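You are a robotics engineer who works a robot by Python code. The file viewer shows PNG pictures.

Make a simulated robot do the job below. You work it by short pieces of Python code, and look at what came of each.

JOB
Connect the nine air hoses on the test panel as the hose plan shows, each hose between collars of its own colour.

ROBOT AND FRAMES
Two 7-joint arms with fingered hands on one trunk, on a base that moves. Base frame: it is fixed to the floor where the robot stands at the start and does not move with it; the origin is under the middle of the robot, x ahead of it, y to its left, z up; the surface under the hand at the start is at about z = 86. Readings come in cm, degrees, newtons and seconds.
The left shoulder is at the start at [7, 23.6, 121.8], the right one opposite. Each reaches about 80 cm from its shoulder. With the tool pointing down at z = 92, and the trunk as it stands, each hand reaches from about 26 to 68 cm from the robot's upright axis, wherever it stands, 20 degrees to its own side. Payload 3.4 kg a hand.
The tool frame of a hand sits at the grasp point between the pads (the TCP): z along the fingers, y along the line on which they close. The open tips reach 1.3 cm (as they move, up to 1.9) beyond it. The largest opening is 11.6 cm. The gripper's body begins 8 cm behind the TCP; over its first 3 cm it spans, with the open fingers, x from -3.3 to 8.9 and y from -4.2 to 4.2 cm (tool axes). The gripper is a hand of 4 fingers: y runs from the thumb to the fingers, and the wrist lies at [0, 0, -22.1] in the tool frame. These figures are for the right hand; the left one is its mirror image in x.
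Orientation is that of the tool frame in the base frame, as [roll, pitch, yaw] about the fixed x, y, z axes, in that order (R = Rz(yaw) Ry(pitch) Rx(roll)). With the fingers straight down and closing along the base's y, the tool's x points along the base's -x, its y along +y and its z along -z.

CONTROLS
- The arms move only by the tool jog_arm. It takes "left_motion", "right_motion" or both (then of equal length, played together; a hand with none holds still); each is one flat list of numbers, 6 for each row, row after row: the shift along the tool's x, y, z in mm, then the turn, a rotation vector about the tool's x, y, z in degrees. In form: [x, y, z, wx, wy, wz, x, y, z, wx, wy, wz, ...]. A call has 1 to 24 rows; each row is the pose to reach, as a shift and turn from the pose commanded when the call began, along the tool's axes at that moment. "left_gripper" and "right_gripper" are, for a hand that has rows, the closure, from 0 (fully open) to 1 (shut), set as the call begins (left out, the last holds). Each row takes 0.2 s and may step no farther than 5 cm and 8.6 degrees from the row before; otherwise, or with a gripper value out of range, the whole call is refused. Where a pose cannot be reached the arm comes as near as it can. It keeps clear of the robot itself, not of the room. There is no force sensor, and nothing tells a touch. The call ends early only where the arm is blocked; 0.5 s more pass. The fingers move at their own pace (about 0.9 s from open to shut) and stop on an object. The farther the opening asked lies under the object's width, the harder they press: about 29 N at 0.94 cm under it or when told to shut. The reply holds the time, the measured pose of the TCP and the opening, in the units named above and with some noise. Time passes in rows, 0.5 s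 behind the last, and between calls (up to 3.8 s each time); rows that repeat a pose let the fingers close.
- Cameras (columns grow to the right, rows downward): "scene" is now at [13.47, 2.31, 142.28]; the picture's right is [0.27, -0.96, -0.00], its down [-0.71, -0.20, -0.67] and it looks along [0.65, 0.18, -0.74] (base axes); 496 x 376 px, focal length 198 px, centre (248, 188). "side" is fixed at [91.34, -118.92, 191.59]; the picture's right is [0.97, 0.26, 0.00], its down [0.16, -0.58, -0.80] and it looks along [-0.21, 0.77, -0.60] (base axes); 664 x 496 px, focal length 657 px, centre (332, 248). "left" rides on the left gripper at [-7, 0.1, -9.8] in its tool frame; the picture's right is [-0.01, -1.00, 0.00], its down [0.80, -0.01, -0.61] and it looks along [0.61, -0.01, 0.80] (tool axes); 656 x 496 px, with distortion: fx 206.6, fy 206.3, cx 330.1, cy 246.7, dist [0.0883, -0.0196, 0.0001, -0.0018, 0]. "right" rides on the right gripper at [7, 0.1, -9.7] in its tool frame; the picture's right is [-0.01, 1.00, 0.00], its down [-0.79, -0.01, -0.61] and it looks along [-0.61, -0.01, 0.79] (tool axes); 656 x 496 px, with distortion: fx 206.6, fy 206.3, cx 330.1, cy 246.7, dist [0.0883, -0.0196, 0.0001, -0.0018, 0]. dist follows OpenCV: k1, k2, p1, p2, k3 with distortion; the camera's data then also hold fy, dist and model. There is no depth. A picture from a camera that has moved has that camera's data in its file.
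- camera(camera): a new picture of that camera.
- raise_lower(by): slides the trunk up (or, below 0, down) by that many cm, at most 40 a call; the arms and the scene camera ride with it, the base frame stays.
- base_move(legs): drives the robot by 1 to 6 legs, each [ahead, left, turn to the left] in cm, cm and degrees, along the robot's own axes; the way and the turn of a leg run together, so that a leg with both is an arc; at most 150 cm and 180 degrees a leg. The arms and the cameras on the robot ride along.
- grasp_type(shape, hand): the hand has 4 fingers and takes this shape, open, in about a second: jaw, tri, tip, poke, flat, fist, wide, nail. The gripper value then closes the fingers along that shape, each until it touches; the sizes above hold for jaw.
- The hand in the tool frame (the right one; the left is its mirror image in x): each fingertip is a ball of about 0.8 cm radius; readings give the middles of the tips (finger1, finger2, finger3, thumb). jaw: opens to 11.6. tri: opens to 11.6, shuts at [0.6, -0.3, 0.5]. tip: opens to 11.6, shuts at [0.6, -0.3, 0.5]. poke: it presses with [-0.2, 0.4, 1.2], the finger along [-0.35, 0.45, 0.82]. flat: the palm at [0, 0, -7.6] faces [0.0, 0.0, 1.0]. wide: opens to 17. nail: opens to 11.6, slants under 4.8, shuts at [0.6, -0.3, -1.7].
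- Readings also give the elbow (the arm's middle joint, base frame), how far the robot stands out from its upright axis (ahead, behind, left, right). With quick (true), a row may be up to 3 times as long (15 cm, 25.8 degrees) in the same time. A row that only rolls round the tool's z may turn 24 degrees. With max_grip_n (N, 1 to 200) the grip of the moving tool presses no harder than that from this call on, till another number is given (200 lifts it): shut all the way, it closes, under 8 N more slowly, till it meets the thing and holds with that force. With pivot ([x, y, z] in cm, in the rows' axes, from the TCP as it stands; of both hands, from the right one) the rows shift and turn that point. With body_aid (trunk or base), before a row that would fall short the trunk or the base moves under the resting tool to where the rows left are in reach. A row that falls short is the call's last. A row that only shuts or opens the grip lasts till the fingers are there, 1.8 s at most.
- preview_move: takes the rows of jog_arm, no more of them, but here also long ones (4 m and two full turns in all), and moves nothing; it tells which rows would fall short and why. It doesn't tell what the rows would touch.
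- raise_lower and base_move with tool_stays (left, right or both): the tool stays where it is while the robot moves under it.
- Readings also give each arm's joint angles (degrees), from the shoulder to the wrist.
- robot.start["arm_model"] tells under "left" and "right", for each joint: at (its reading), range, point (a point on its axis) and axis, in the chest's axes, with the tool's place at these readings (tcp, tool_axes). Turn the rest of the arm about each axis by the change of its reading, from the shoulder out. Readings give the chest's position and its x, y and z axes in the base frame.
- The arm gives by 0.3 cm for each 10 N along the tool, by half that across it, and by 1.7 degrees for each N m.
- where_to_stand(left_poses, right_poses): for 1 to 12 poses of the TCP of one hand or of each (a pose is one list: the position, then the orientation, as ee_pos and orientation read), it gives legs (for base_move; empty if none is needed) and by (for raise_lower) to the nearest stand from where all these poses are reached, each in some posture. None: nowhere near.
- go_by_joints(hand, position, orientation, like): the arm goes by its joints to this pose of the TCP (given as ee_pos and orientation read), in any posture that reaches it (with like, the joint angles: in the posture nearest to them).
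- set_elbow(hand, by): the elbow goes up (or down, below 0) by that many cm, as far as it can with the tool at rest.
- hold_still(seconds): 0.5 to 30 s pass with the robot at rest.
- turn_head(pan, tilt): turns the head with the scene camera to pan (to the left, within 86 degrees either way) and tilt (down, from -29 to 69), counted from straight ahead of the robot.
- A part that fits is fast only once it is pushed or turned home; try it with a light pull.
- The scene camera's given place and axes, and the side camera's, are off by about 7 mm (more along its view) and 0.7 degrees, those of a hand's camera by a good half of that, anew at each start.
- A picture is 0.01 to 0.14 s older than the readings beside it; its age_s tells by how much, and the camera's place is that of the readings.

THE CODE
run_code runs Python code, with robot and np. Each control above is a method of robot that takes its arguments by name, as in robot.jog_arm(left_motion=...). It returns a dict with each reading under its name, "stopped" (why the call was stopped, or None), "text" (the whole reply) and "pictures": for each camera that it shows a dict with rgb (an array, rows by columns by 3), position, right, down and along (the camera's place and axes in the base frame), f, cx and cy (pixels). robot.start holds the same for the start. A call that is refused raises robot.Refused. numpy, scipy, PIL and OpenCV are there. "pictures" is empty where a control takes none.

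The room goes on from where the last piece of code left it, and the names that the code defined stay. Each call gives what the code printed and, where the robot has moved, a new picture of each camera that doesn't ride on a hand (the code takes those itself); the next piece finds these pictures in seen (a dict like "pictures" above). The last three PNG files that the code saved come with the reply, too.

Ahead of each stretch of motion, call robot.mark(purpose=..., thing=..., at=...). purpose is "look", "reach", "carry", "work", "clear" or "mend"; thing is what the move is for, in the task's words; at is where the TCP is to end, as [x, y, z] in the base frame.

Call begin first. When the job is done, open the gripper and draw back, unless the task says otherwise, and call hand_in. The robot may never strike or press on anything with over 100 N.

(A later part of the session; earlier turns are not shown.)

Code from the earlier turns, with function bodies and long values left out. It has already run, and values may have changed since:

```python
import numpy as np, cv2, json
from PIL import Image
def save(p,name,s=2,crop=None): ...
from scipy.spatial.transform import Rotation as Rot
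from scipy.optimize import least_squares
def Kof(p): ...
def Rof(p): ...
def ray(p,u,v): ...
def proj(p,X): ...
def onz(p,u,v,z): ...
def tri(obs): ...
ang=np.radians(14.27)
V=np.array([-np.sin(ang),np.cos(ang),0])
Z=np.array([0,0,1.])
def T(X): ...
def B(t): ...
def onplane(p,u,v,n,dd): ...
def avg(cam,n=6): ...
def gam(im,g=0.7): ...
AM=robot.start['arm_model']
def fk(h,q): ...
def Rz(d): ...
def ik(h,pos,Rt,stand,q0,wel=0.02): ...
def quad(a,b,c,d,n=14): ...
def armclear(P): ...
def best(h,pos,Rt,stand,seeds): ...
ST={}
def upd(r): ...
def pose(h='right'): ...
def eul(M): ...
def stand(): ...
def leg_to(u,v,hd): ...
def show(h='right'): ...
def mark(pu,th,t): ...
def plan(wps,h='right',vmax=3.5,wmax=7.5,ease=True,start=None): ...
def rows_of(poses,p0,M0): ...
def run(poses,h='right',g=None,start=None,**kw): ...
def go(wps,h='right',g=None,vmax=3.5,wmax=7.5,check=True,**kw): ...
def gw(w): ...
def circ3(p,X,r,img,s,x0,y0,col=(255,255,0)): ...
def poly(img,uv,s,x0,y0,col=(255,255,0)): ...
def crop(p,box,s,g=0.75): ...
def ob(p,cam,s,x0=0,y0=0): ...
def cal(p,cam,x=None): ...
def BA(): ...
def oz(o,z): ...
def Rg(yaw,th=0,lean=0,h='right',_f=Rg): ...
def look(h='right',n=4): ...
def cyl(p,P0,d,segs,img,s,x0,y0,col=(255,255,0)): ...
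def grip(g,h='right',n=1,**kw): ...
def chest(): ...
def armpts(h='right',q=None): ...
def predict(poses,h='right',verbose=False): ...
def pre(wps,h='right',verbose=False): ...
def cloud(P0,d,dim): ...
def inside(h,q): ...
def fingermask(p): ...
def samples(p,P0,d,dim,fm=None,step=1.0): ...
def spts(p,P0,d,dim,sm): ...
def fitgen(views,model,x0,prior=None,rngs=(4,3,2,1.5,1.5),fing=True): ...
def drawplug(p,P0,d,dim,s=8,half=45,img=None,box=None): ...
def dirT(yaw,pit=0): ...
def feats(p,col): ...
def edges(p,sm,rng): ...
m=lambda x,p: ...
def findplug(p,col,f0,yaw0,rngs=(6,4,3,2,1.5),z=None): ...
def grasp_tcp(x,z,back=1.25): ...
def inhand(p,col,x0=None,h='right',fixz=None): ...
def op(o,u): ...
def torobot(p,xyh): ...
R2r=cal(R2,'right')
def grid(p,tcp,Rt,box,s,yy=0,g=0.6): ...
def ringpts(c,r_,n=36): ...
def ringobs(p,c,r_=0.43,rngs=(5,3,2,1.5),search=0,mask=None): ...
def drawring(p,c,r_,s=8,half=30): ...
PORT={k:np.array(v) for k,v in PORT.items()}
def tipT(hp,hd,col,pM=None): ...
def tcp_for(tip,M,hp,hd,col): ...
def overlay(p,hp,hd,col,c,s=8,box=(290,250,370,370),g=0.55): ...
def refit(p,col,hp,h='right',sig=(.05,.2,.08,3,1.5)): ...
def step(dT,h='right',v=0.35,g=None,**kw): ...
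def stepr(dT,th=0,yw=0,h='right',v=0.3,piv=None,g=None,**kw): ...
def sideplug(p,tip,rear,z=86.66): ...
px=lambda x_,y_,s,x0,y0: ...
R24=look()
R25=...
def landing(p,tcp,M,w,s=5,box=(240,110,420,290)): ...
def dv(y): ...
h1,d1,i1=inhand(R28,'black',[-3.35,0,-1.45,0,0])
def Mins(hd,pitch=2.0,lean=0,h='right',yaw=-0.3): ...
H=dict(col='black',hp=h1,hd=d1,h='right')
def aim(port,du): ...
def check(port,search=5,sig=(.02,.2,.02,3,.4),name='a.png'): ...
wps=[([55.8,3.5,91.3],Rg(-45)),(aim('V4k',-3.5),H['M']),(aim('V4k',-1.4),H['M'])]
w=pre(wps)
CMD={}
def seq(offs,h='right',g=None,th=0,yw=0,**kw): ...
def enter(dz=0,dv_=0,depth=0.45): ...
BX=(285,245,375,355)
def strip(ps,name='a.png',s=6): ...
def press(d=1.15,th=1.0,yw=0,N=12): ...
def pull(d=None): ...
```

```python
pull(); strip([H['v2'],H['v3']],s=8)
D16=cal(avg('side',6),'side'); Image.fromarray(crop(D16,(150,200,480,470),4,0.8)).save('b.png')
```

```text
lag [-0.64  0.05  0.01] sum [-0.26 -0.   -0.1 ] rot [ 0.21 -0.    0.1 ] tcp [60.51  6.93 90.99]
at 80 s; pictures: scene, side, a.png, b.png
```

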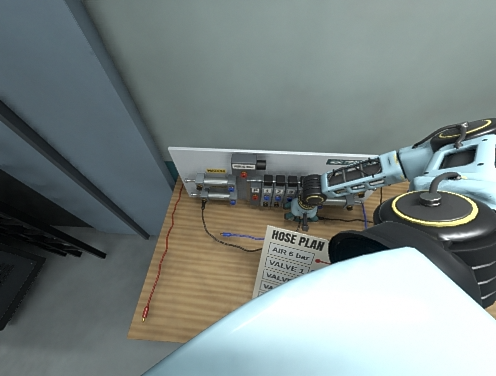

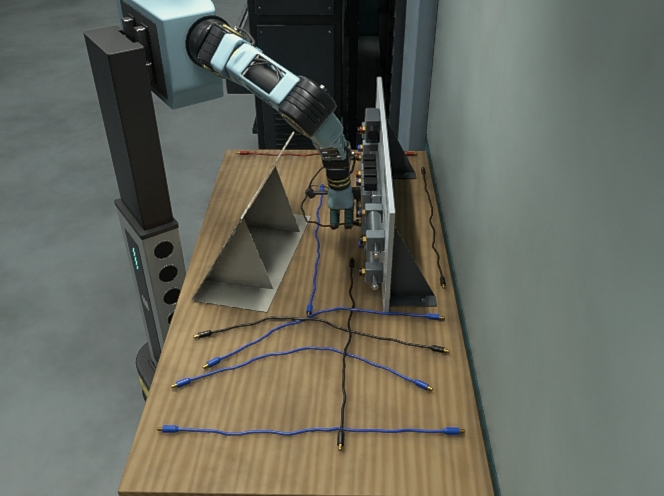

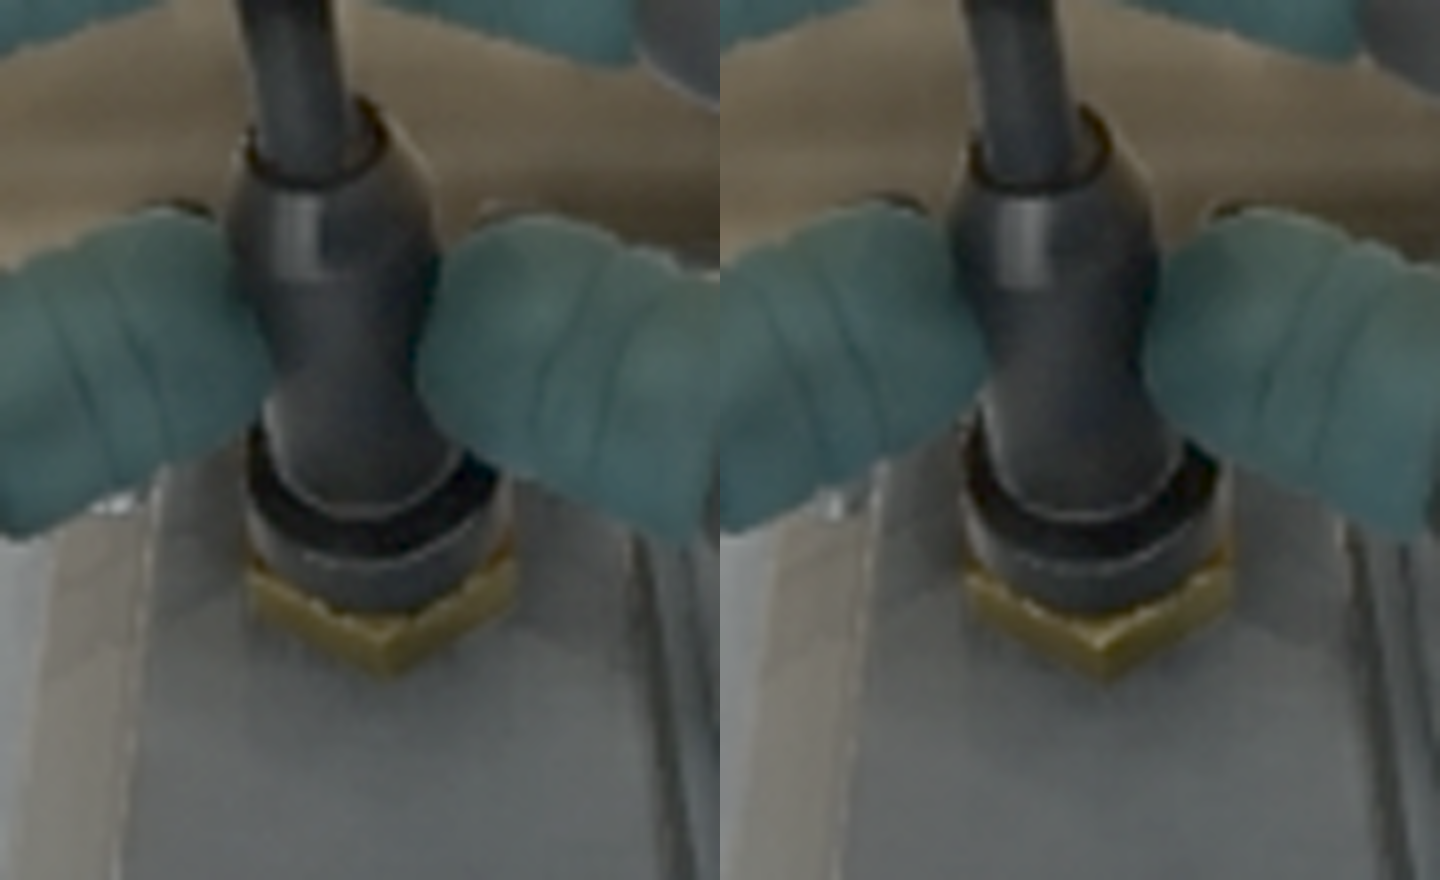

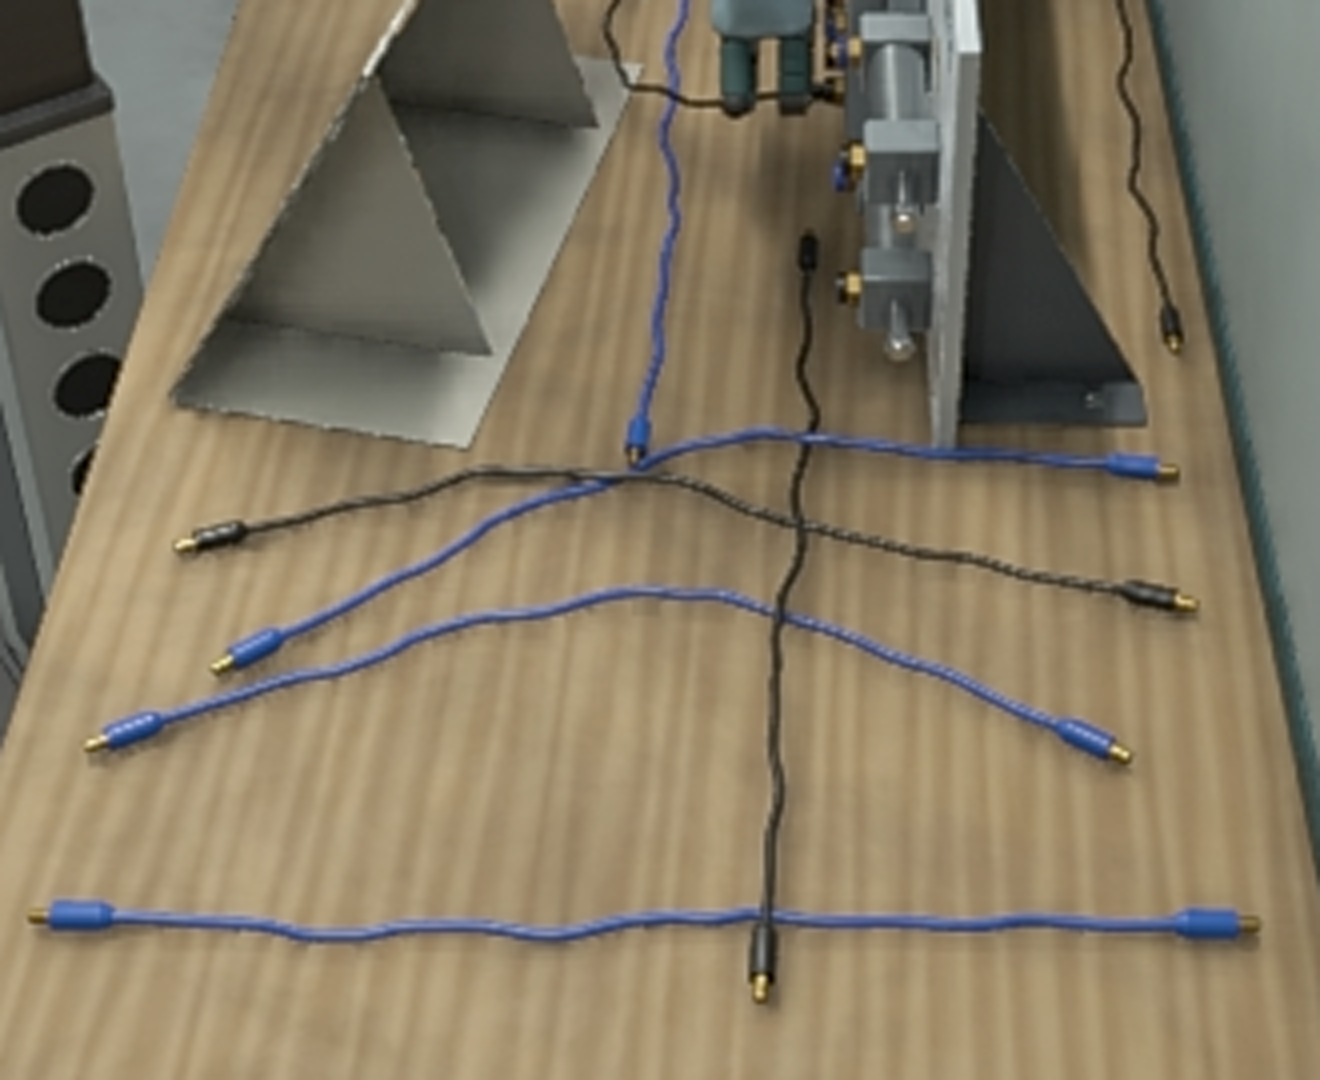

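```python
def release(w=1.85,up=4.5,back=3.0):
    h=H['h']; p,M=pose(h); p=T(p)
    ps=[(B(p+o),M) for o in ([0.25,0,0],[0.25,0,0.1],[0.2,0,0.35],[-0.1,0,1.1],[-back*0.4,0,up*0.6],[-back*0.8,0,up*0.9],[-back,0,up])]
    run(ps,h,g=gw(w),max_grip_n=5); H['v4']=look(h)
def seated(p,port,s=7,half=40):
    uv=proj(p,B(PORT[port]+[-0.8,0,0])); return crop(p,(uv[0]-half,uv[1]-half,int(uv[0]-half)+2*half,int(uv[1]-half)+2*half),s,0.55)
mark('clear','black hose',T(pose()[0])+[-3,0,4.5])
release(); show()
Image.fromarray(np.hstack([seated(R24,'BOLTk'),seated(H['v4'],'V4k')])).save('a.png')
f4=lambda x_,y_:px(x_,y_,4,150,200)
PL={'Dnear':sideplug(D16,f4(173,547),f4(245,528)),'Dfar':sideplug(D16,f4(1198,605),f4(1122,591)),'Bright':sideplug(D16,f4(761,1002),f4(765,922)),'bBnear':sideplug(D16,f4(212,668),f4(282,635)),'bBfar':sideplug(D16,f4(1180,472),f4(1105,463)),
'bCnear':sideplug(D16,f4(86,747),f4(162,719)),'bCfar':sideplug(D16,f4(1131,759),f4(1060,728)),'bDnear':sideplug(D16,f4(28,915),f4(113,914)),'bDfar':sideplug(D16,f4(1260,925),f4(1175,923))}
print(PL)
def survey(st_,tg,seeds=None):
    print(st_)
    for n,p,y in tg:
        sd=[np.array([50,50,-90,90,50,-50,np.clip(-y*1.0+o,-160,160)]) for o in(0,60)]+[np.array([0,70,-60,100,100,-30,np.clip(-y*1.0,-160,160)])]
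        c,qq,e,P,cl=best('right',B(p),Rg(y),st_,sd); print(' ',n,qq.round(0),round(e,2),'el',P[3].round(0),np.round(cl,1))
tg=[('Dnear',grasp_tcp(PL['Dnear'],85.1),PL['Dnear'][2]%360),('Dfar',grasp_tcp(PL['Dfar'],85.1),PL['Dfar'][2]),('Bright',grasp_tcp(PL['Bright'],85.1),PL['Bright'][2]),('exc',[38,-75,105],-110),('V1k',[60.8,19.4,91],0),('JAWk',[61,-13.3,90.4],0)]
for st_ in [(14,-2,30,136),(14,-8,35,134)]: survey(st_,tg)
```

```text
t 81.6 right tcp(T) [57.52  6.97 95.39] w 1.9 q [  53.   90. -102.  127.   48.  -52.    2.] el [ 50. -16. 137.] stand [ 14.3  21.2  34.6 139.5]
{'Dnear': array([  27.32,  -30.08, -157.46]), 'Dfar': array([ 82.64, -34.01, -14.03]), 'Bright': array([ 59.76, -59.25, -92.2 ]), 'bBnear': array([  31.  ,  -39.02, -144.02]), 'bBfar': array([ 82.88, -23.3 ,  -9.43]), 'bCnear': array([  25.41,  -44.81, -151.28]), 'bCfar': array([ 77.91, -44.87, -30.57]), 'bDnear': array([  24.98,  -56.07, -178.4 ]), 'bDfar': array([ 82.87, -55.87,  -0.88])}
(14, -2, 30, 136)
  Dnear [  -9.   84.  -93.  128.  -17.  -46. -160.] 0.01 el [ 44. -43. 130.] [ 5.1 29.4]
  Dfar [ 37.  46. -33.  24.  64. -64. -81.] 0.01 el [ 53. -28. 121.] [9.9 3.7]
  Bright [-42.  75. -12.  50. 123. -43. -27.] 0.01 el [ 42. -43. 129.] [15.8 28.1]
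  exc [108. 132. -94.  33.  76. -85. -48.] 0.01 el [ 29. -46. 131.] [17.7 38. ]
  V1k [ 61.   9. -86.  57.  66. -74. -10.] 0.0 el [ 53.  -9. 123.] [8.1 0. ]
  JAWk [ 24.  71. -60. 110.  60. -66. -20.] 0.0 el [ 49. -38. 126.] [13.   4.3]
(14, -8, 35, 134)
  Dnear [  -7.   79.  -95.  135.  -14.  -57. -159.] 0.01 el [ 47. -46. 126.] [ 5.1 27.9]
  Dfar [ 24.  61. -40.  51.  75. -64. -61.] 0.0 el [ 53. -38. 121.] [12.2  7.2]
  Bright [  20.   96. -101.   72.  158.  -25.  -34.] 0.01 el [ 48. -46. 134.] [16.3 28.1]
  exc [ -36.   94. -126.   63.   79.   75.   86.] 0.0 el [ 47. -47. 135.] [16.3 31.5]
  V1k [ 64.   4. -85.  47.  68. -75. -10.] 0.0 el [ 53.  -9. 122.] [7.8 0. ]
  JAWk [ 28.  70. -62. 113.  60. -70. -12.] 0.0 el [ 53. -40. 125.] [14.   4.3]
at 82 s; pictures: scene, side, a.png
```

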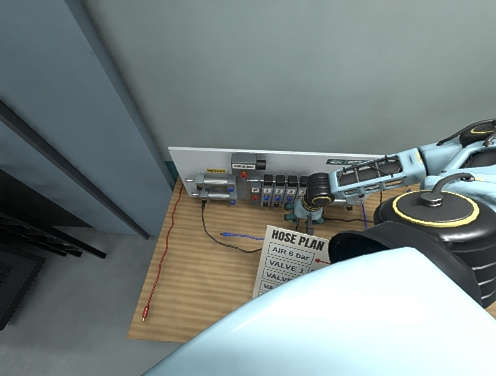

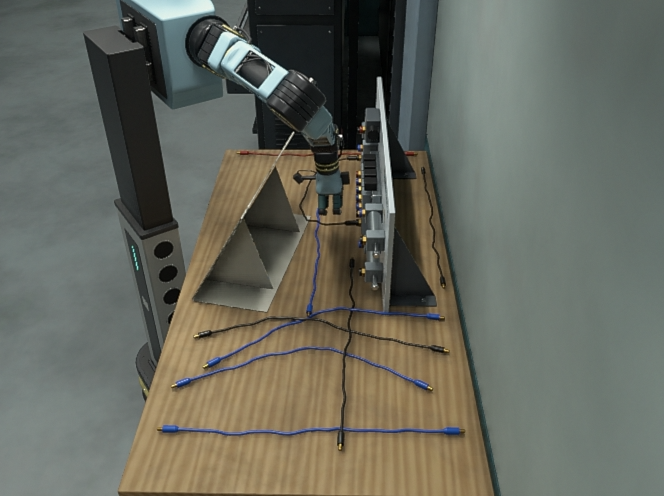

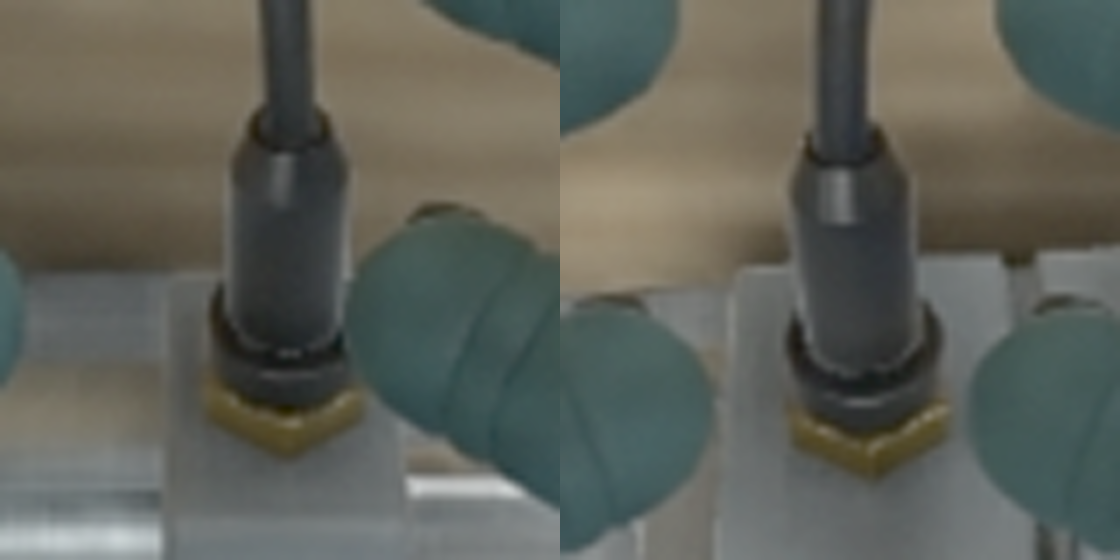

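```python
mark('reach','second black hose',[55.5,-23,95.4])
lg=leg_to(14,-4,30); print(lg)
r=upd(robot.base_move(legs=[lg])); show(); print(armclear(armpts()))
R30=look(); save(R30,'right.png',2)
Image.fromarray(crop(R30,(60,130,330,330),5)).save('a.png')
```

```text
[-13.70561798754187, -21.18019674648799, -4.630000000000003]
t 84.4 right tcp(T) [ 55.81 -22.61  95.47] w 1.9 q [  53.   90. -102.  127.   48.  -53.    2.] el [ 46. -44. 137.] stand [ 13.6  -4.9  29.7 139.6]
(np.float64(11.065436963714514), np.float64(12.205035056813784))
at 84 s; pictures: scene, side, right.png, a.png
```

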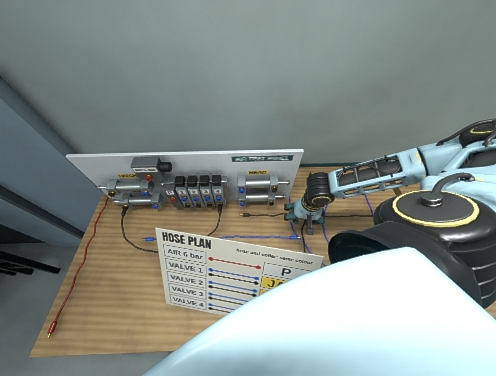

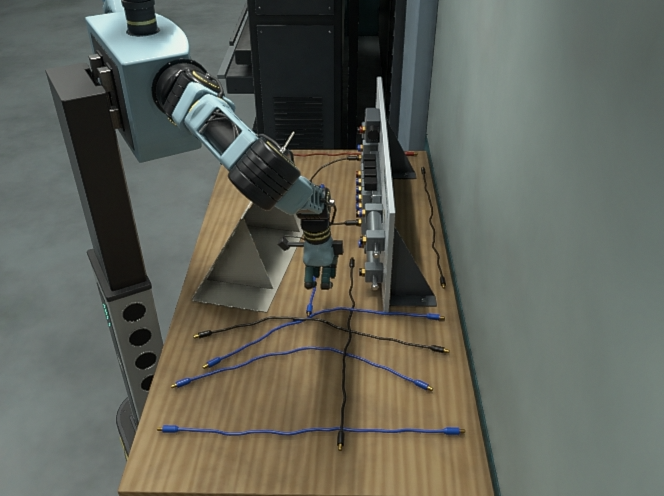

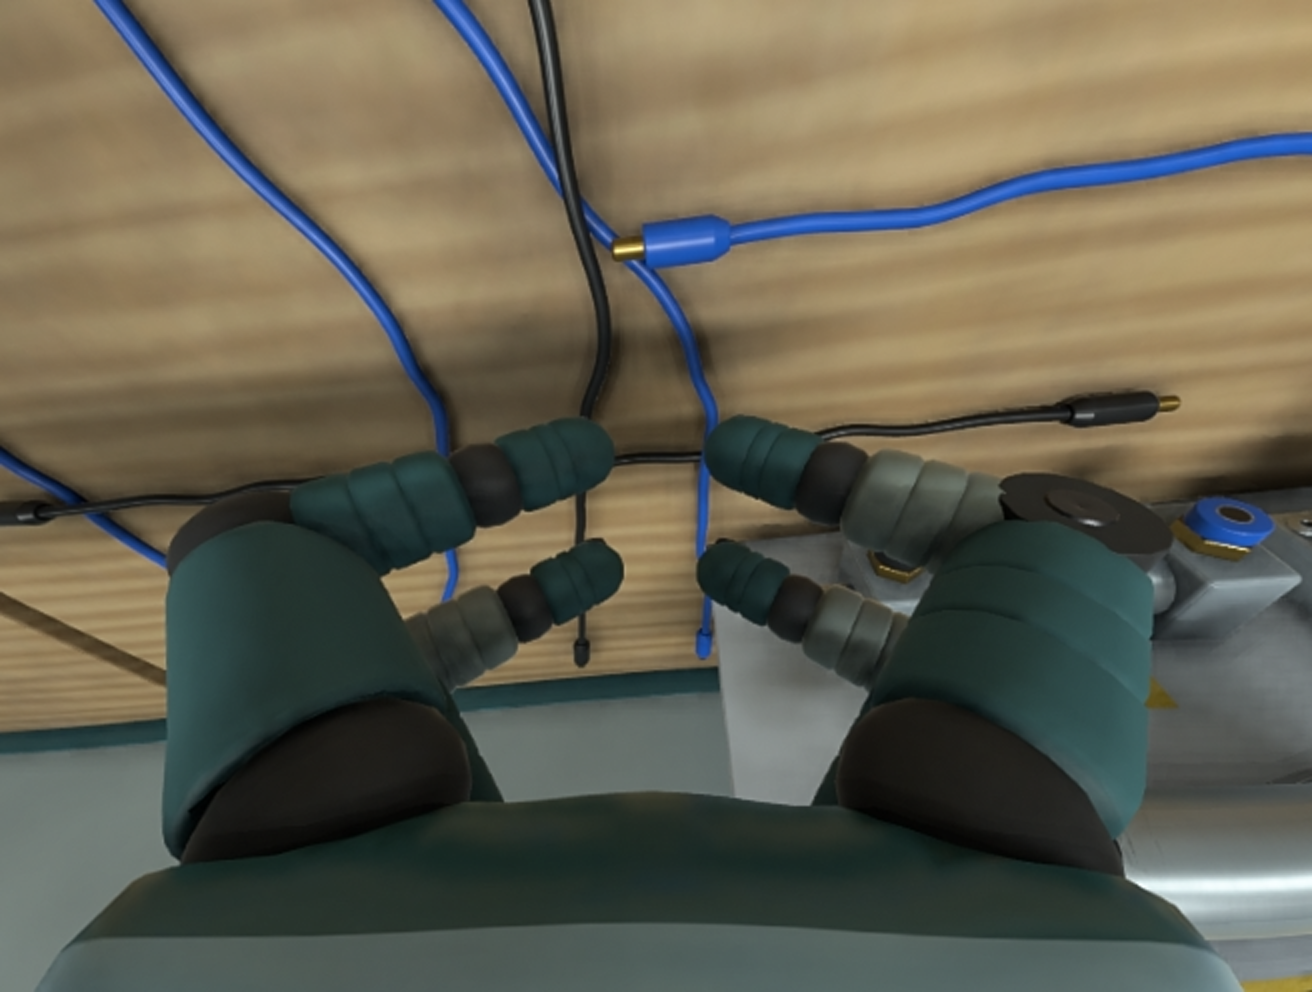

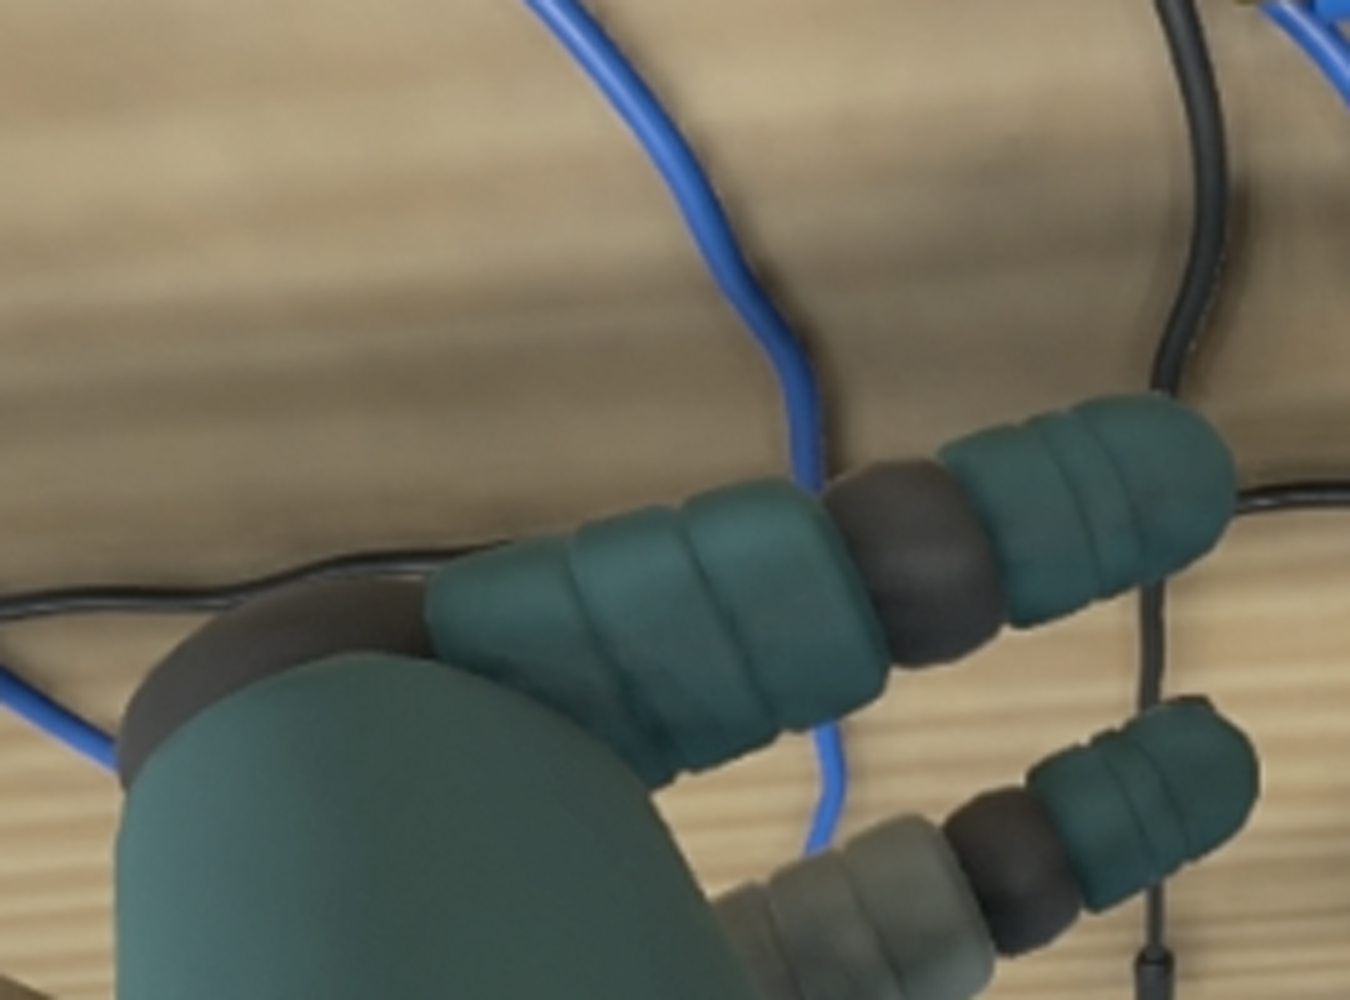

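```python
r=go([([56.5,-30.5,95.4],Rg(-4,0))]); show()
R31=look(n=6); save(R31,'right.png',2)
uv=proj(R31,B([61,-29,86.5])); Image.fromarray(crop(R31,(uv[0]-45,uv[1]-35,uv[0]+45,uv[1]+35),12,0.55)).save('a.png')
```

```text
t 85.8 right tcp(T) [ 56.66 -30.62  95.33] w 1.9 q [  50.  100. -101.  118.   67.  -43.  -28.] el [ 43. -46. 140.] stand [ 13.6  -4.9  29.7 139.5]
at 86 s; pictures: scene, side, right.png, a.png
```

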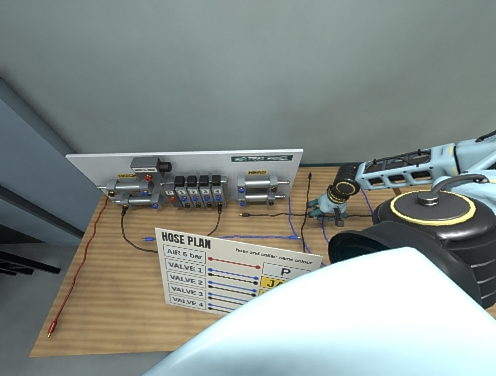

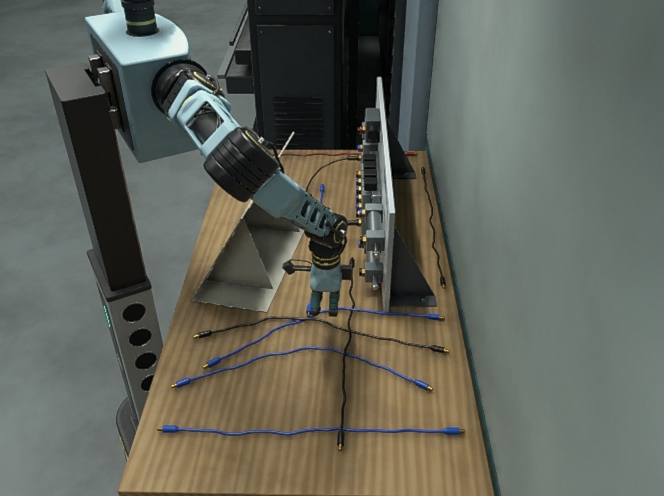

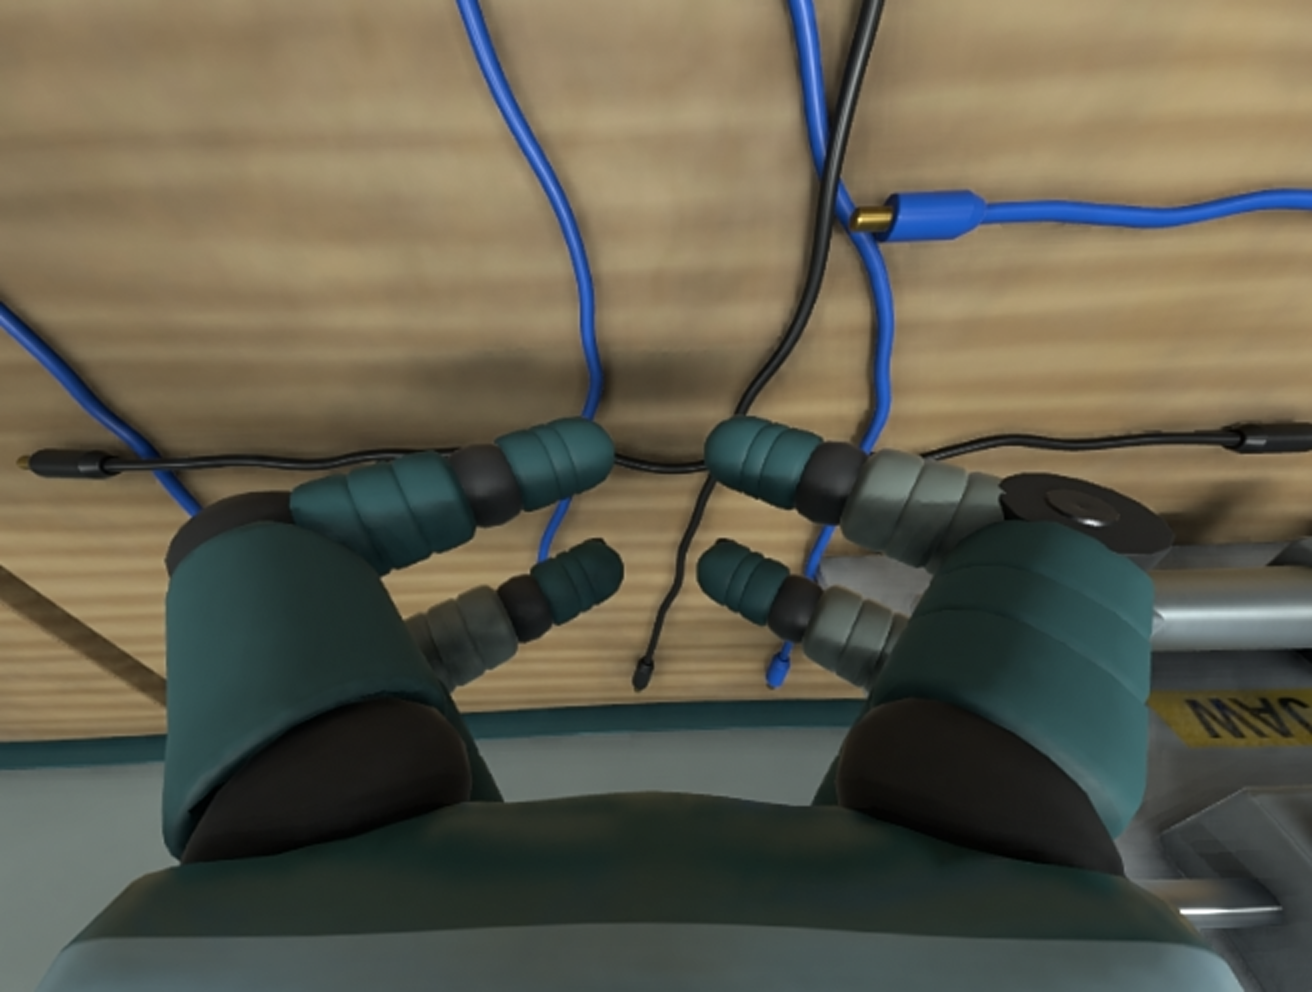

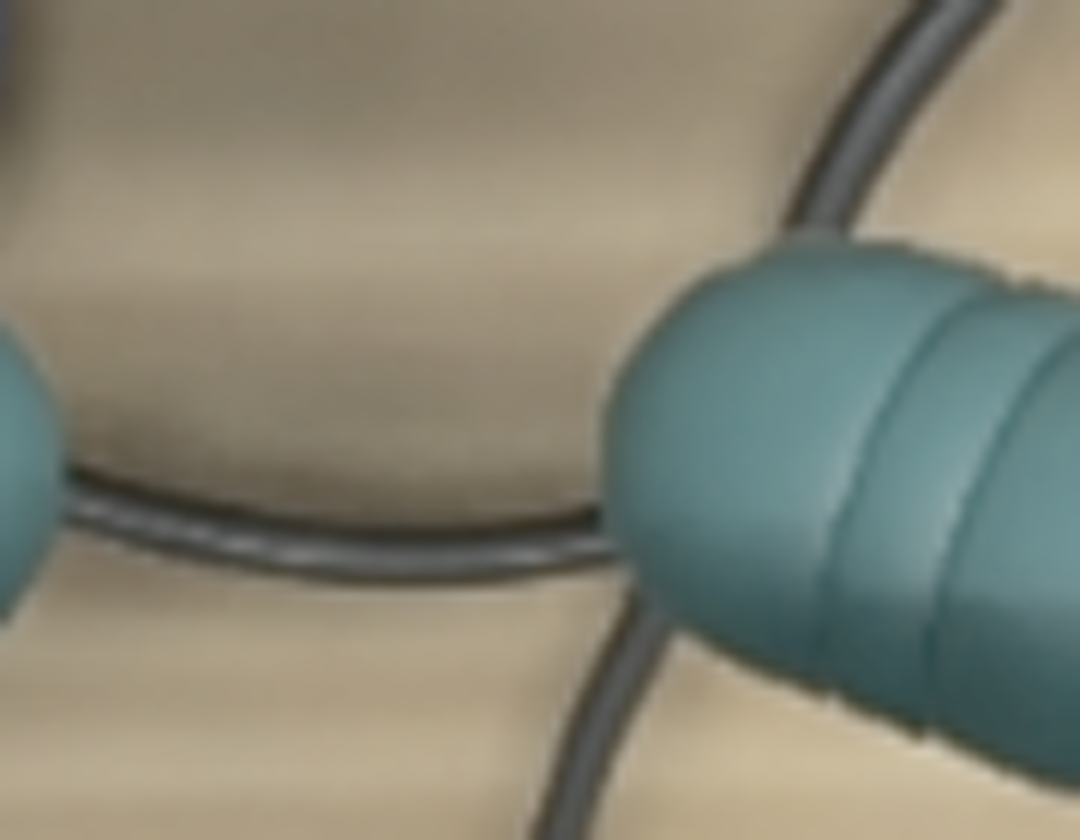

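```python
D16=cal(avg('side',8),'side')
ims=[]
for p,hf,s in[(R25,20,15),(D16,10,30),(R2r,20,15)]:
    uv=proj(p,B([61.3,-28,86.5] if p is not R2r else [61.5,-32,86.5])); im=crop(p,(int(uv[0])-hf,int(uv[1])-hf,int(uv[0])+hf,int(uv[1])+hf),s,0.5); ims.append(im)
Image.fromarray(np.hstack(ims)).save('a.png')
```

```text
at 86 s; pictures: a.png
```

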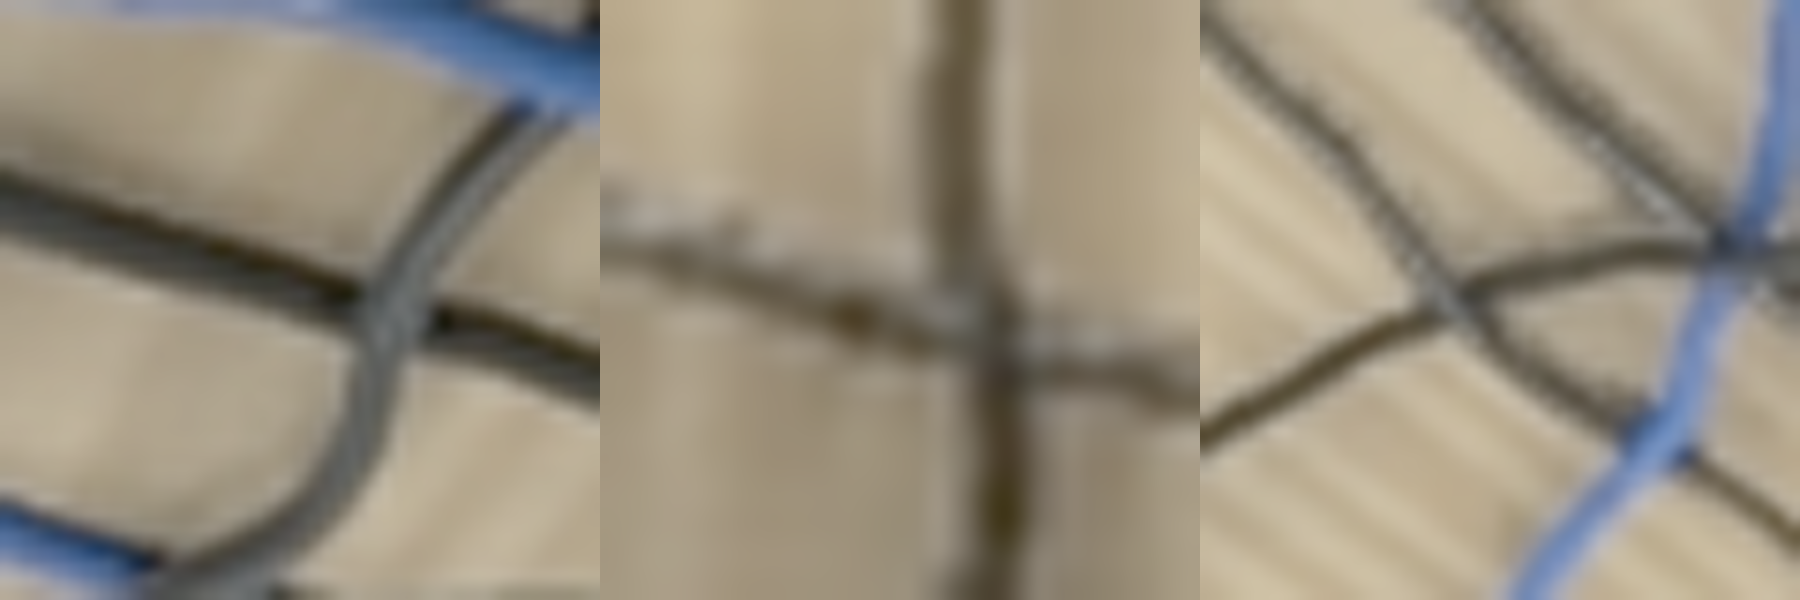

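```python
x=PL['Bright'].copy()
wps=[([58.5,-45,94.5],Rg(-50)),(grasp_tcp(x,90,1.45),Rg(x[2]))]
print(pre(wps+[(grasp_tcp(x,85.1,1.45),Rg(x[2])),([57,-60,93],Rg(-92)),([50,-72,114],Rg(-100)),([45,-50,110],Rg(-50)),([52,-22,97],Rg(-10)),([60,-13.3,90.5],Rg(0))],verbose=True))
```

```text
[ 56.8 -32.   95.3] [  51.  100. -101.  117.   69.  -43.  -27.] [17.4 12.2]
[ 57.1 -34.2  95.3] [  51.  102. -102.  115.   72.  -41.  -26.] [18.8 13.4]
[ 57.4 -36.5  95.2] [  51.  103. -103.  112.   76.  -39.  -25.] [20.4 14.8]
[ 57.7 -38.8  95. ] [  51.  105. -104.  108.   81.  -37.  -24.] [21.9 16.4]
[ 58.  -41.1  94.9] [  51.  105. -105.  105.   85.  -36.  -23.] [21.9 18. ]
[ 58.3 -43.2  94.7] [  51.  105. -107.  101.   90.  -35.  -23.] [21.9 19.7]
[ 58.5 -45.3  94.5] [  52.  105. -108.   97.   96.  -34.  -22.] [21.9 21.4]
[ 58.8 -47.7  94.1] [  53.  104. -111.   92.  102.  -34.  -23.] [21.9 23.3]
[ 59.2 -50.2  93.6] [  54.  103. -113.   86.  110.  -33.  -24.] [21.9 25.5]
[ 59.5 -52.6  92.9] [  55.  100. -117.   79.  119.  -33.  -27.] [21.8 27.6]
[ 59.7 -54.5  92. ] [  56.   97. -121.   72.  130.  -33.  -28.] [21.7 29. ]
[ 59.9 -55.7  90.8] [  54.   93. -125.   66.  140.  -32.  -29.] [21.5 29.3]
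[ 59.9 -55.9  88.8] [  50.   87. -126.   60.  153.  -30.  -33.] [21.  28.4]
[ 59.9 -55.9  85.1] [  30.   78. -113.   49.  164.  -31.  -40.] [19.5 26.7]
[ 59.3 -56.7  86.7] [  31.   82. -113.   53.  162.  -31.  -40.] [20.3 28.1]
[ 58.  -58.6  90.3] [  32.   91. -111.   61.  158.  -32.  -40.] [21.3 31. ]
[ 56.8 -60.4  93.6] [  33.   97. -110.   65.  157.  -34.  -41.] [21.8 33.6]
[ 55.8 -62.2  97. ] [  33.  103. -109.   67.  156.  -37.  -42.] [21.9 36.2]
[ 54.8 -64.3 100.7] [  33.  108. -108.   68.  156.  -41.  -44.] [21.9 38.9]
[ 53.8 -66.5 104.5] [  33.  113. -108.   66.  157.  -46.  -46.] [21.9 39.6]
[ 52.8 -68.5 108. ] [  33.  116. -107.   64.  158.  -51.  -47.] [21.9 40. ]
[ 51.9 -70.2 111. ] [  34.  118. -108.   60.  158.  -56.  -49.] [21.9 40.2]
[ 51.  -71.4 113.1] [  34.  120. -108.   57.  159.  -60.  -50.] [21.9 40.2]
[ 50.1 -72.  114. ] [  35.  121. -109.   57.  159.  -61.  -50.] [21.9 40.3]
[ 49.3 -71.4 113.9] [  35.  123. -109.   61.  158.  -59.  -56.] [21.9 40.3]
[ 48.3 -69.2 113.6] [  34.  128. -107.   71.  155.  -55.  -60.] [21.9 40.3]
[ 47.3 -65.9 113.1] [  33.  134. -106.   83.  151.  -49.  -63.] [21.9 40.3]
[ 46.4 -61.9 112.4] [  31.  139. -104.   96.  148.  -43.  -65.] [21.9 40.3]
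[ 45.7 -57.6 111.6] [  29.  143. -103.  107.  144.  -36.  -66.] [21.9 40.3]
[ 45.2 -53.5 110.8] [  26.  145. -101.  117.  139.  -31.  -67.] [21.9 39.4]
[ 45.  -49.9 110. ] [ 22. 146. -99. 125. 135. -25. -67.] [21.9 36.7]
[ 45.1 -46.8 109.1] [ 17. 145. -95. 130. 133. -19. -64.] [21.9 34.2]
[ 45.4 -43.6 107.9] [  9. 143. -90. 135. 130. -12. -60.] [21.9 31.5]
[ 46.  -40.4 106.7] [ -4. 141. -80. 139. 131.  -4. -57.] [21.8 28.8]
[ 46.6 -37.2 105.3] [-18. 141. -67. 141. 136.   5. -56.] [18.9 26. ]
[ 47.5 -34.1 103.7] [-31. 143. -54. 142. 142.  11. -56.] [16.1 23.3]
[ 48.4 -31.  102.2] [-42. 146. -42. 142. 148.  15. -57.] [13.8 20.7]
[ 49.4 -28.1 100.6] [-47. 147. -32. 140. 164.  15. -70.] [11.9 18.3]
[ 50.6 -25.3  99. ] [-52. 147. -25. 136. 164.  15. -70.] [11.1 16.2]
[ 51.7 -22.6  97.4] [-57. 147. -19. 132. 164.  14. -72.] [10.9 14.2]
[ 53.1 -20.2  95.8] [-61. 147. -14. 127. 164.  12. -72.] [11.5 12.1]
[ 54.9 -17.9  94.2] [-66. 147.  -9. 120. 164.   8. -73.] [12.7  9.6]
[ 57.1 -15.7  92.5] [-66. 147.  -6. 116. 164.   3. -74.] [14.7  7.3]
[ 59.  -14.1  91.2] [-66. 147.  -4. 113. 164.   0. -75.] [16.1  5.7]
[ 60.  -13.3  90.5] [-66. 147.   3. 113.  77. -13.  13.] [15.4  6. ]
(array([10.93,  5.7 ]), array([-66., 147.,   3., 113.,  77., -13.,  13.]), np.float64(4.88))
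at 86 s; pictures: none, as the robot has not moved
```

```python
def frame(st_): return B([st_[0],st_[1],st_[3]]),Rz(st_[2]+np.degrees(ang))
def ikq(st_,p,M,q0,elz=None,h='right'):
    c,Rc=frame(st_); lo,hi=np.array(AM[h]['range']).T
    def f(q):
        pp,Rm,P=fk(h,q); return np.r_[pp-Rc.T@(p-c),20*Rot.from_matrix(Rm@(Rc.T@M).T).as_rotvec(),0.002*(q-q0),0 if elz is None else 0.2*(P[3][2]+c[2]-elz)]
    s=least_squares(f,np.clip(q0,lo+.5,hi-.5),bounds=(lo,hi),max_nfev=40); return s.x,np.linalg.norm(s.fun[:6]),T(fk(h,s.x)[2]@Rc.T+c)
def sim(st_,q0,start,wps,h='right',verbose=False):
    lo,hi=np.array(AM[h]['range']).T; q=np.array(q0,float); out=dict(err=0,lim=999,j6=999,sign=99,panel=99)
    for p,M in plan([(B(p),M) for p,M in wps],h,start=start):
        q,e,P=ikq(st_,p,M,q,h=h); cl=armclear(P)
        out['err']=max(out['err'],e); out['lim']=min(out['lim'],np.minimum(q-lo,hi-q).min()); out['j6']=min(out['j6'],abs(q[5])); out['sign']=min(out['sign'],cl[0]); out['panel']=min(out['panel'],cl[1])
        if verbose: print(T(p).round(0),q.round(0),P[3].round(0),np.round(cl,1))
    return {k:round(float(v),1) for k,v in out.items()},q.round(0),P[3].round(0)
path=[(grasp_tcp(x,85.1,1.45),Rg(x[2])),([57,-60,93],Rg(-92)),([50,-73,114],Rg(-100)),([45,-50,110],Rg(-50)),([52,-22,97],Rg(-10)),([61,-13.3,90.5],Rg(0,4))]
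p0=(B([58,-42,95]),Rg(-20))
for st_ in [(13.6,-4.9,29.7,139.5),(13.6,-4.9,29.7,130),(12,-18,15,130),(10,-20,10,126),(10,-20,10,134)]:
    for dz in(-18,-12,-6):
        q0,e,P=ikq(st_,*p0,np.array([20,60,-50,100,60,-60,-20.]),elz=st_[3]+dz); print(st_,dz,q0.round(0),sim(st_,q0,p0,path))
```

```text
(13.6, -4.9, 29.7, 139.5) -18 [ 138.  147. -139.  104.   48.  -85.  -64.] ({'err': 0.0, 'lim': 0.0, 'j6': 18.2, 'sign': 10.3, 'panel': 5.9}, array([ 34.,  64., -74., 104.,  52., -62., -13.]), array([ 50., -38., 128.]))
(13.6, -4.9, 29.7, 139.5) -12 [ 124.  134. -142.  104.   60.  -73.  -55.] ({'err': 0.0, 'lim': 0.0, 'j6': 18.2, 'sign': 10.3, 'panel': 5.9}, array([ 34.,  64., -74., 104.,  52., -62., -13.]), array([ 50., -38., 128.]))
(13.6, -4.9, 29.7, 139.5) -6 [ 108.  121. -140.  104.   70.  -59.  -48.] ({'err': 5.8, 'lim': 0.0, 'j6': 1.3, 'sign': 11.0, 'panel': 5.2}, array([-66., 147.,  -3., 111., 164.,   3., -77.]), array([ 58., -24., 146.]))
(13.6, -4.9, 29.7, 130) -18 [ 138.  147. -126.  115.   53. -102.  -63.] ({'err': 4.3, 'lim': 0.0, 'j6': 54.5, 'sign': 8.5, 'panel': 5.9}, array([ 34.,  73., -63., 119.,  59., -73., -13.]), array([ 50., -41., 122.]))
(13.6, -4.9, 29.7, 130) -12 [ 123.  139. -125.  115.   63.  -91.  -56.] ({'err': 4.3, 'lim': 0.0, 'j6': 54.5, 'sign': 10.1, 'panel': 5.9}, array([ 34.,  73., -63., 119.,  59., -73., -13.]), array([ 50., -41., 122.]))
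(13.6, -4.9, 29.7, 130) -6 [ 106.  131. -121.  115.   72.  -78.  -51.] ({'err': 4.3, 'lim': 0.0, 'j6': 54.5, 'sign': 10.3, 'panel': 5.9}, array([ 34.,  73., -63., 119.,  59., -73., -13.]), array([ 50., -41., 122.]))
(12, -18, 15, 130) -18 [  -0.   49.   -4.  115.   51. -103.  -33.] ({'err': 9.6, 'lim': 0.0, 'j6': 32.6, 'sign': 10.3, 'panel': 9.3}, array([-66., 147.,  37., 111.,  89., -33.,  -3.]), array([ 50., -46., 138.]))
(12, -18, 15, 130) -12 [  6.  65. -18. 115.  63. -91. -25.] ({'err': 9.6, 'lim': 0.0, 'j6': 32.6, 'sign': 10.3, 'panel': 9.3}, array([-66., 147.,  37., 111.,  89., -33.,  -3.]), array([ 50., -46., 138.]))
(12, -18, 15, 130) -6 [ 31.  77. -50. 115.  72. -79. -20.] ({'err': 9.6, 'lim': 0.0, 'j6': 32.6, 'sign': 10.3, 'panel': 9.3}, array([-66., 147.,  37., 111.,  89., -33.,  -3.]), array([ 50., -46., 138.]))
(10, -20, 10, 126) -18 [  22.   44.  -19.  109.   51. -111.  -32.] ({'err': 11.8, 'lim': 0.0, 'j6': 35.4, 'sign': 10.6, 'panel': 12.1}, array([-66., 147.,  45., 110.,  92., -35.,  -9.]), array([ 45., -51., 134.]))
(10, -20, 10, 126) -12 [ 34.  58. -39. 109.  65. -98. -23.] ({'err': 11.8, 'lim': 0.0, 'j6': 35.4, 'sign': 10.6, 'panel': 12.1}, array([-66., 147.,  45., 110.,  92., -35.,  -9.]), array([ 45., -51., 134.]))
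(10, -20, 10, 126) -6 [ 59.  66. -70. 109.  76. -86. -19.] ({'err': 0.0, 'lim': 3.6, 'j6': 68.0, 'sign': 9.6, 'panel': 5.9}, array([ 66.,  12., -80.,  72.,  63., -85., -21.]), array([ 46., -41., 115.]))
(10, -20, 10, 134) -18 [ 19.  46. -29. 102.  49. -96. -32.] ({'err': 16.2, 'lim': 0.0, 'j6': 25.7, 'sign': 11.9, 'panel': 15.1}, array([-66., 147.,  36., 112.,  86., -26.,  -5.]), array([ 45., -51., 142.]))
(10, -20, 10, 134) -12 [ 37.  59. -55. 102.  63. -83. -24.] ({'err': 0.0, 'lim': 3.2, 'j6': 65.3, 'sign': 8.0, 'panel': 5.9}, array([ 53.,   6., -71.,  60.,  48., -81., -29.]), array([ 43., -38., 118.]))
(10, -20, 10, 134) -6 [ 66.  63. -91. 102.  74. -71. -18.] ({'err': 0.0, 'lim': 3.2, 'j6': 54.6, 'sign': 9.6, 'panel': 5.9}, array([ 63.,   7., -89.,  60.,  64., -73., -23.]), array([ 45., -39., 122.]))
at 86 s; pictures: none, as the robot has not moved
```

```python
path=[(grasp_tcp(x,90,1.45),Rg(x[2])),(grasp_tcp(x,85.1,1.45),Rg(x[2])),([58,-60,93],Rg(-92)),([54,-74,111],Rg(-100)),([52,-58,104],Rg(-60)),([52,-35,97],Rg(-20)),([55,-18,93],Rg(0,2)),([61,-13.3,90.5],Rg(0,4))]
qn=np.array(ST['right_joint angles'])
for st_ in [(11,-18,15,139.5),(11,-22,15,139.5),(11,-22,15,134),(10,-16,10,136),(12,-14,20,136)]:
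    s0=stand(); st1=(st_[0],st_[1],st_[2],s0[3]); p0=pose()
    q=qn.copy()
    for f in np.linspace(0.1,1,10): q,e,P=ikq(np.array(s0)*(1-f)+np.array(st_)*f,*p0,q)
    print(st_,q.round(0),P[3].round(0),sim(st_,q,p0,path))
```

```text
(11, -18, 15, 139.5) [ 60.  55. -94. 103.  66. -67. -18.] [ 44. -55. 130.] ({'err': 0.0, 'lim': 24.0, 'j6': 42.8, 'sign': 10.1, 'panel': 5.9}, array([ 57.,  17., -90.,  65.,  60., -67., -20.]), array([ 47., -38., 125.]))
(11, -22, 15, 139.5) [ 61.  48. -94. 100.  65. -69. -14.] [ 45. -56. 129.] ({'err': 0.0, 'lim': 22.5, 'j6': 44.6, 'sign': 10.1, 'panel': 5.9}, array([ 57.,   8., -90.,  55.,  61., -67., -21.]), array([ 46., -38., 125.]))
(11, -22, 15, 134) [ 65.  52. -91. 107.  69. -75. -13.] [ 45. -58. 126.] ({'err': 0.0, 'lim': 16.7, 'j6': 50.3, 'sign': 10.3, 'panel': 5.9}, array([ 63.,  13., -89.,  67.,  63., -74., -17.]), array([ 48., -40., 122.]))
(10, -16, 10, 136) [ 64.  52. -92. 101.  70. -72. -24.] [ 41. -55. 128.] ({'err': 0.0, 'lim': 26.5, 'j6': 51.1, 'sign': 9.5, 'panel': 5.9}, array([ 61.,  15., -90.,  66.,  63., -71., -24.]), array([ 45., -38., 123.]))
(12, -14, 20, 136) [ 60.  74. -93. 116.  68. -66. -19.] [ 44. -55. 131.] ({'err': 0.0, 'lim': 15.8, 'j6': 38.7, 'sign': 10.3, 'panel': 5.9}, array([ 58.,  37., -90.,  88.,  60., -70., -13.]), array([ 50., -40., 124.]))
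at 86 s; pictures: none, as the robot has not moved
```

```python
mark('reach','second black hose',grasp_tcp(x,85.1,1.45))
r=upd(robot.base_move(legs=[leg_to(11,-18,15)],tool_stays='right')); show()
wps=[([58.5,-45,94.5],Rg(-50)),(grasp_tcp(x,89.5,1.45),Rg(x[2]))]
r=go(wps); show()
R32=look(); x,im=findplug(R32,'black',x,x[2]); Image.fromarray(np.hstack([cv2.resize(im,(900,900)),landing(R32,grasp_tcp(x,85.1,1.45),Rg(x[2]),1.9)])).save('a.png')
```

```text
t 89.3 right tcp(T) [ 56.49 -30.32  95.28] w 1.9 q [ 61.  56. -95. 104.  66. -67. -17.] el [ 44. -55. 131.] stand [ 11.2 -17.5  14.9 139.3]
t 93.2 right tcp(T) [ 60.04 -55.98  89.21] w 1.9 q [ 50.  73. -93.  77.  87. -47.  22.] el [ 38. -61. 132.] stand [ 11.3 -17.5  14.9 139.2]
plug [ 59.64 -59.55 -92.93] rms 0.39
at 93 s; pictures: scene, side, a.png
```

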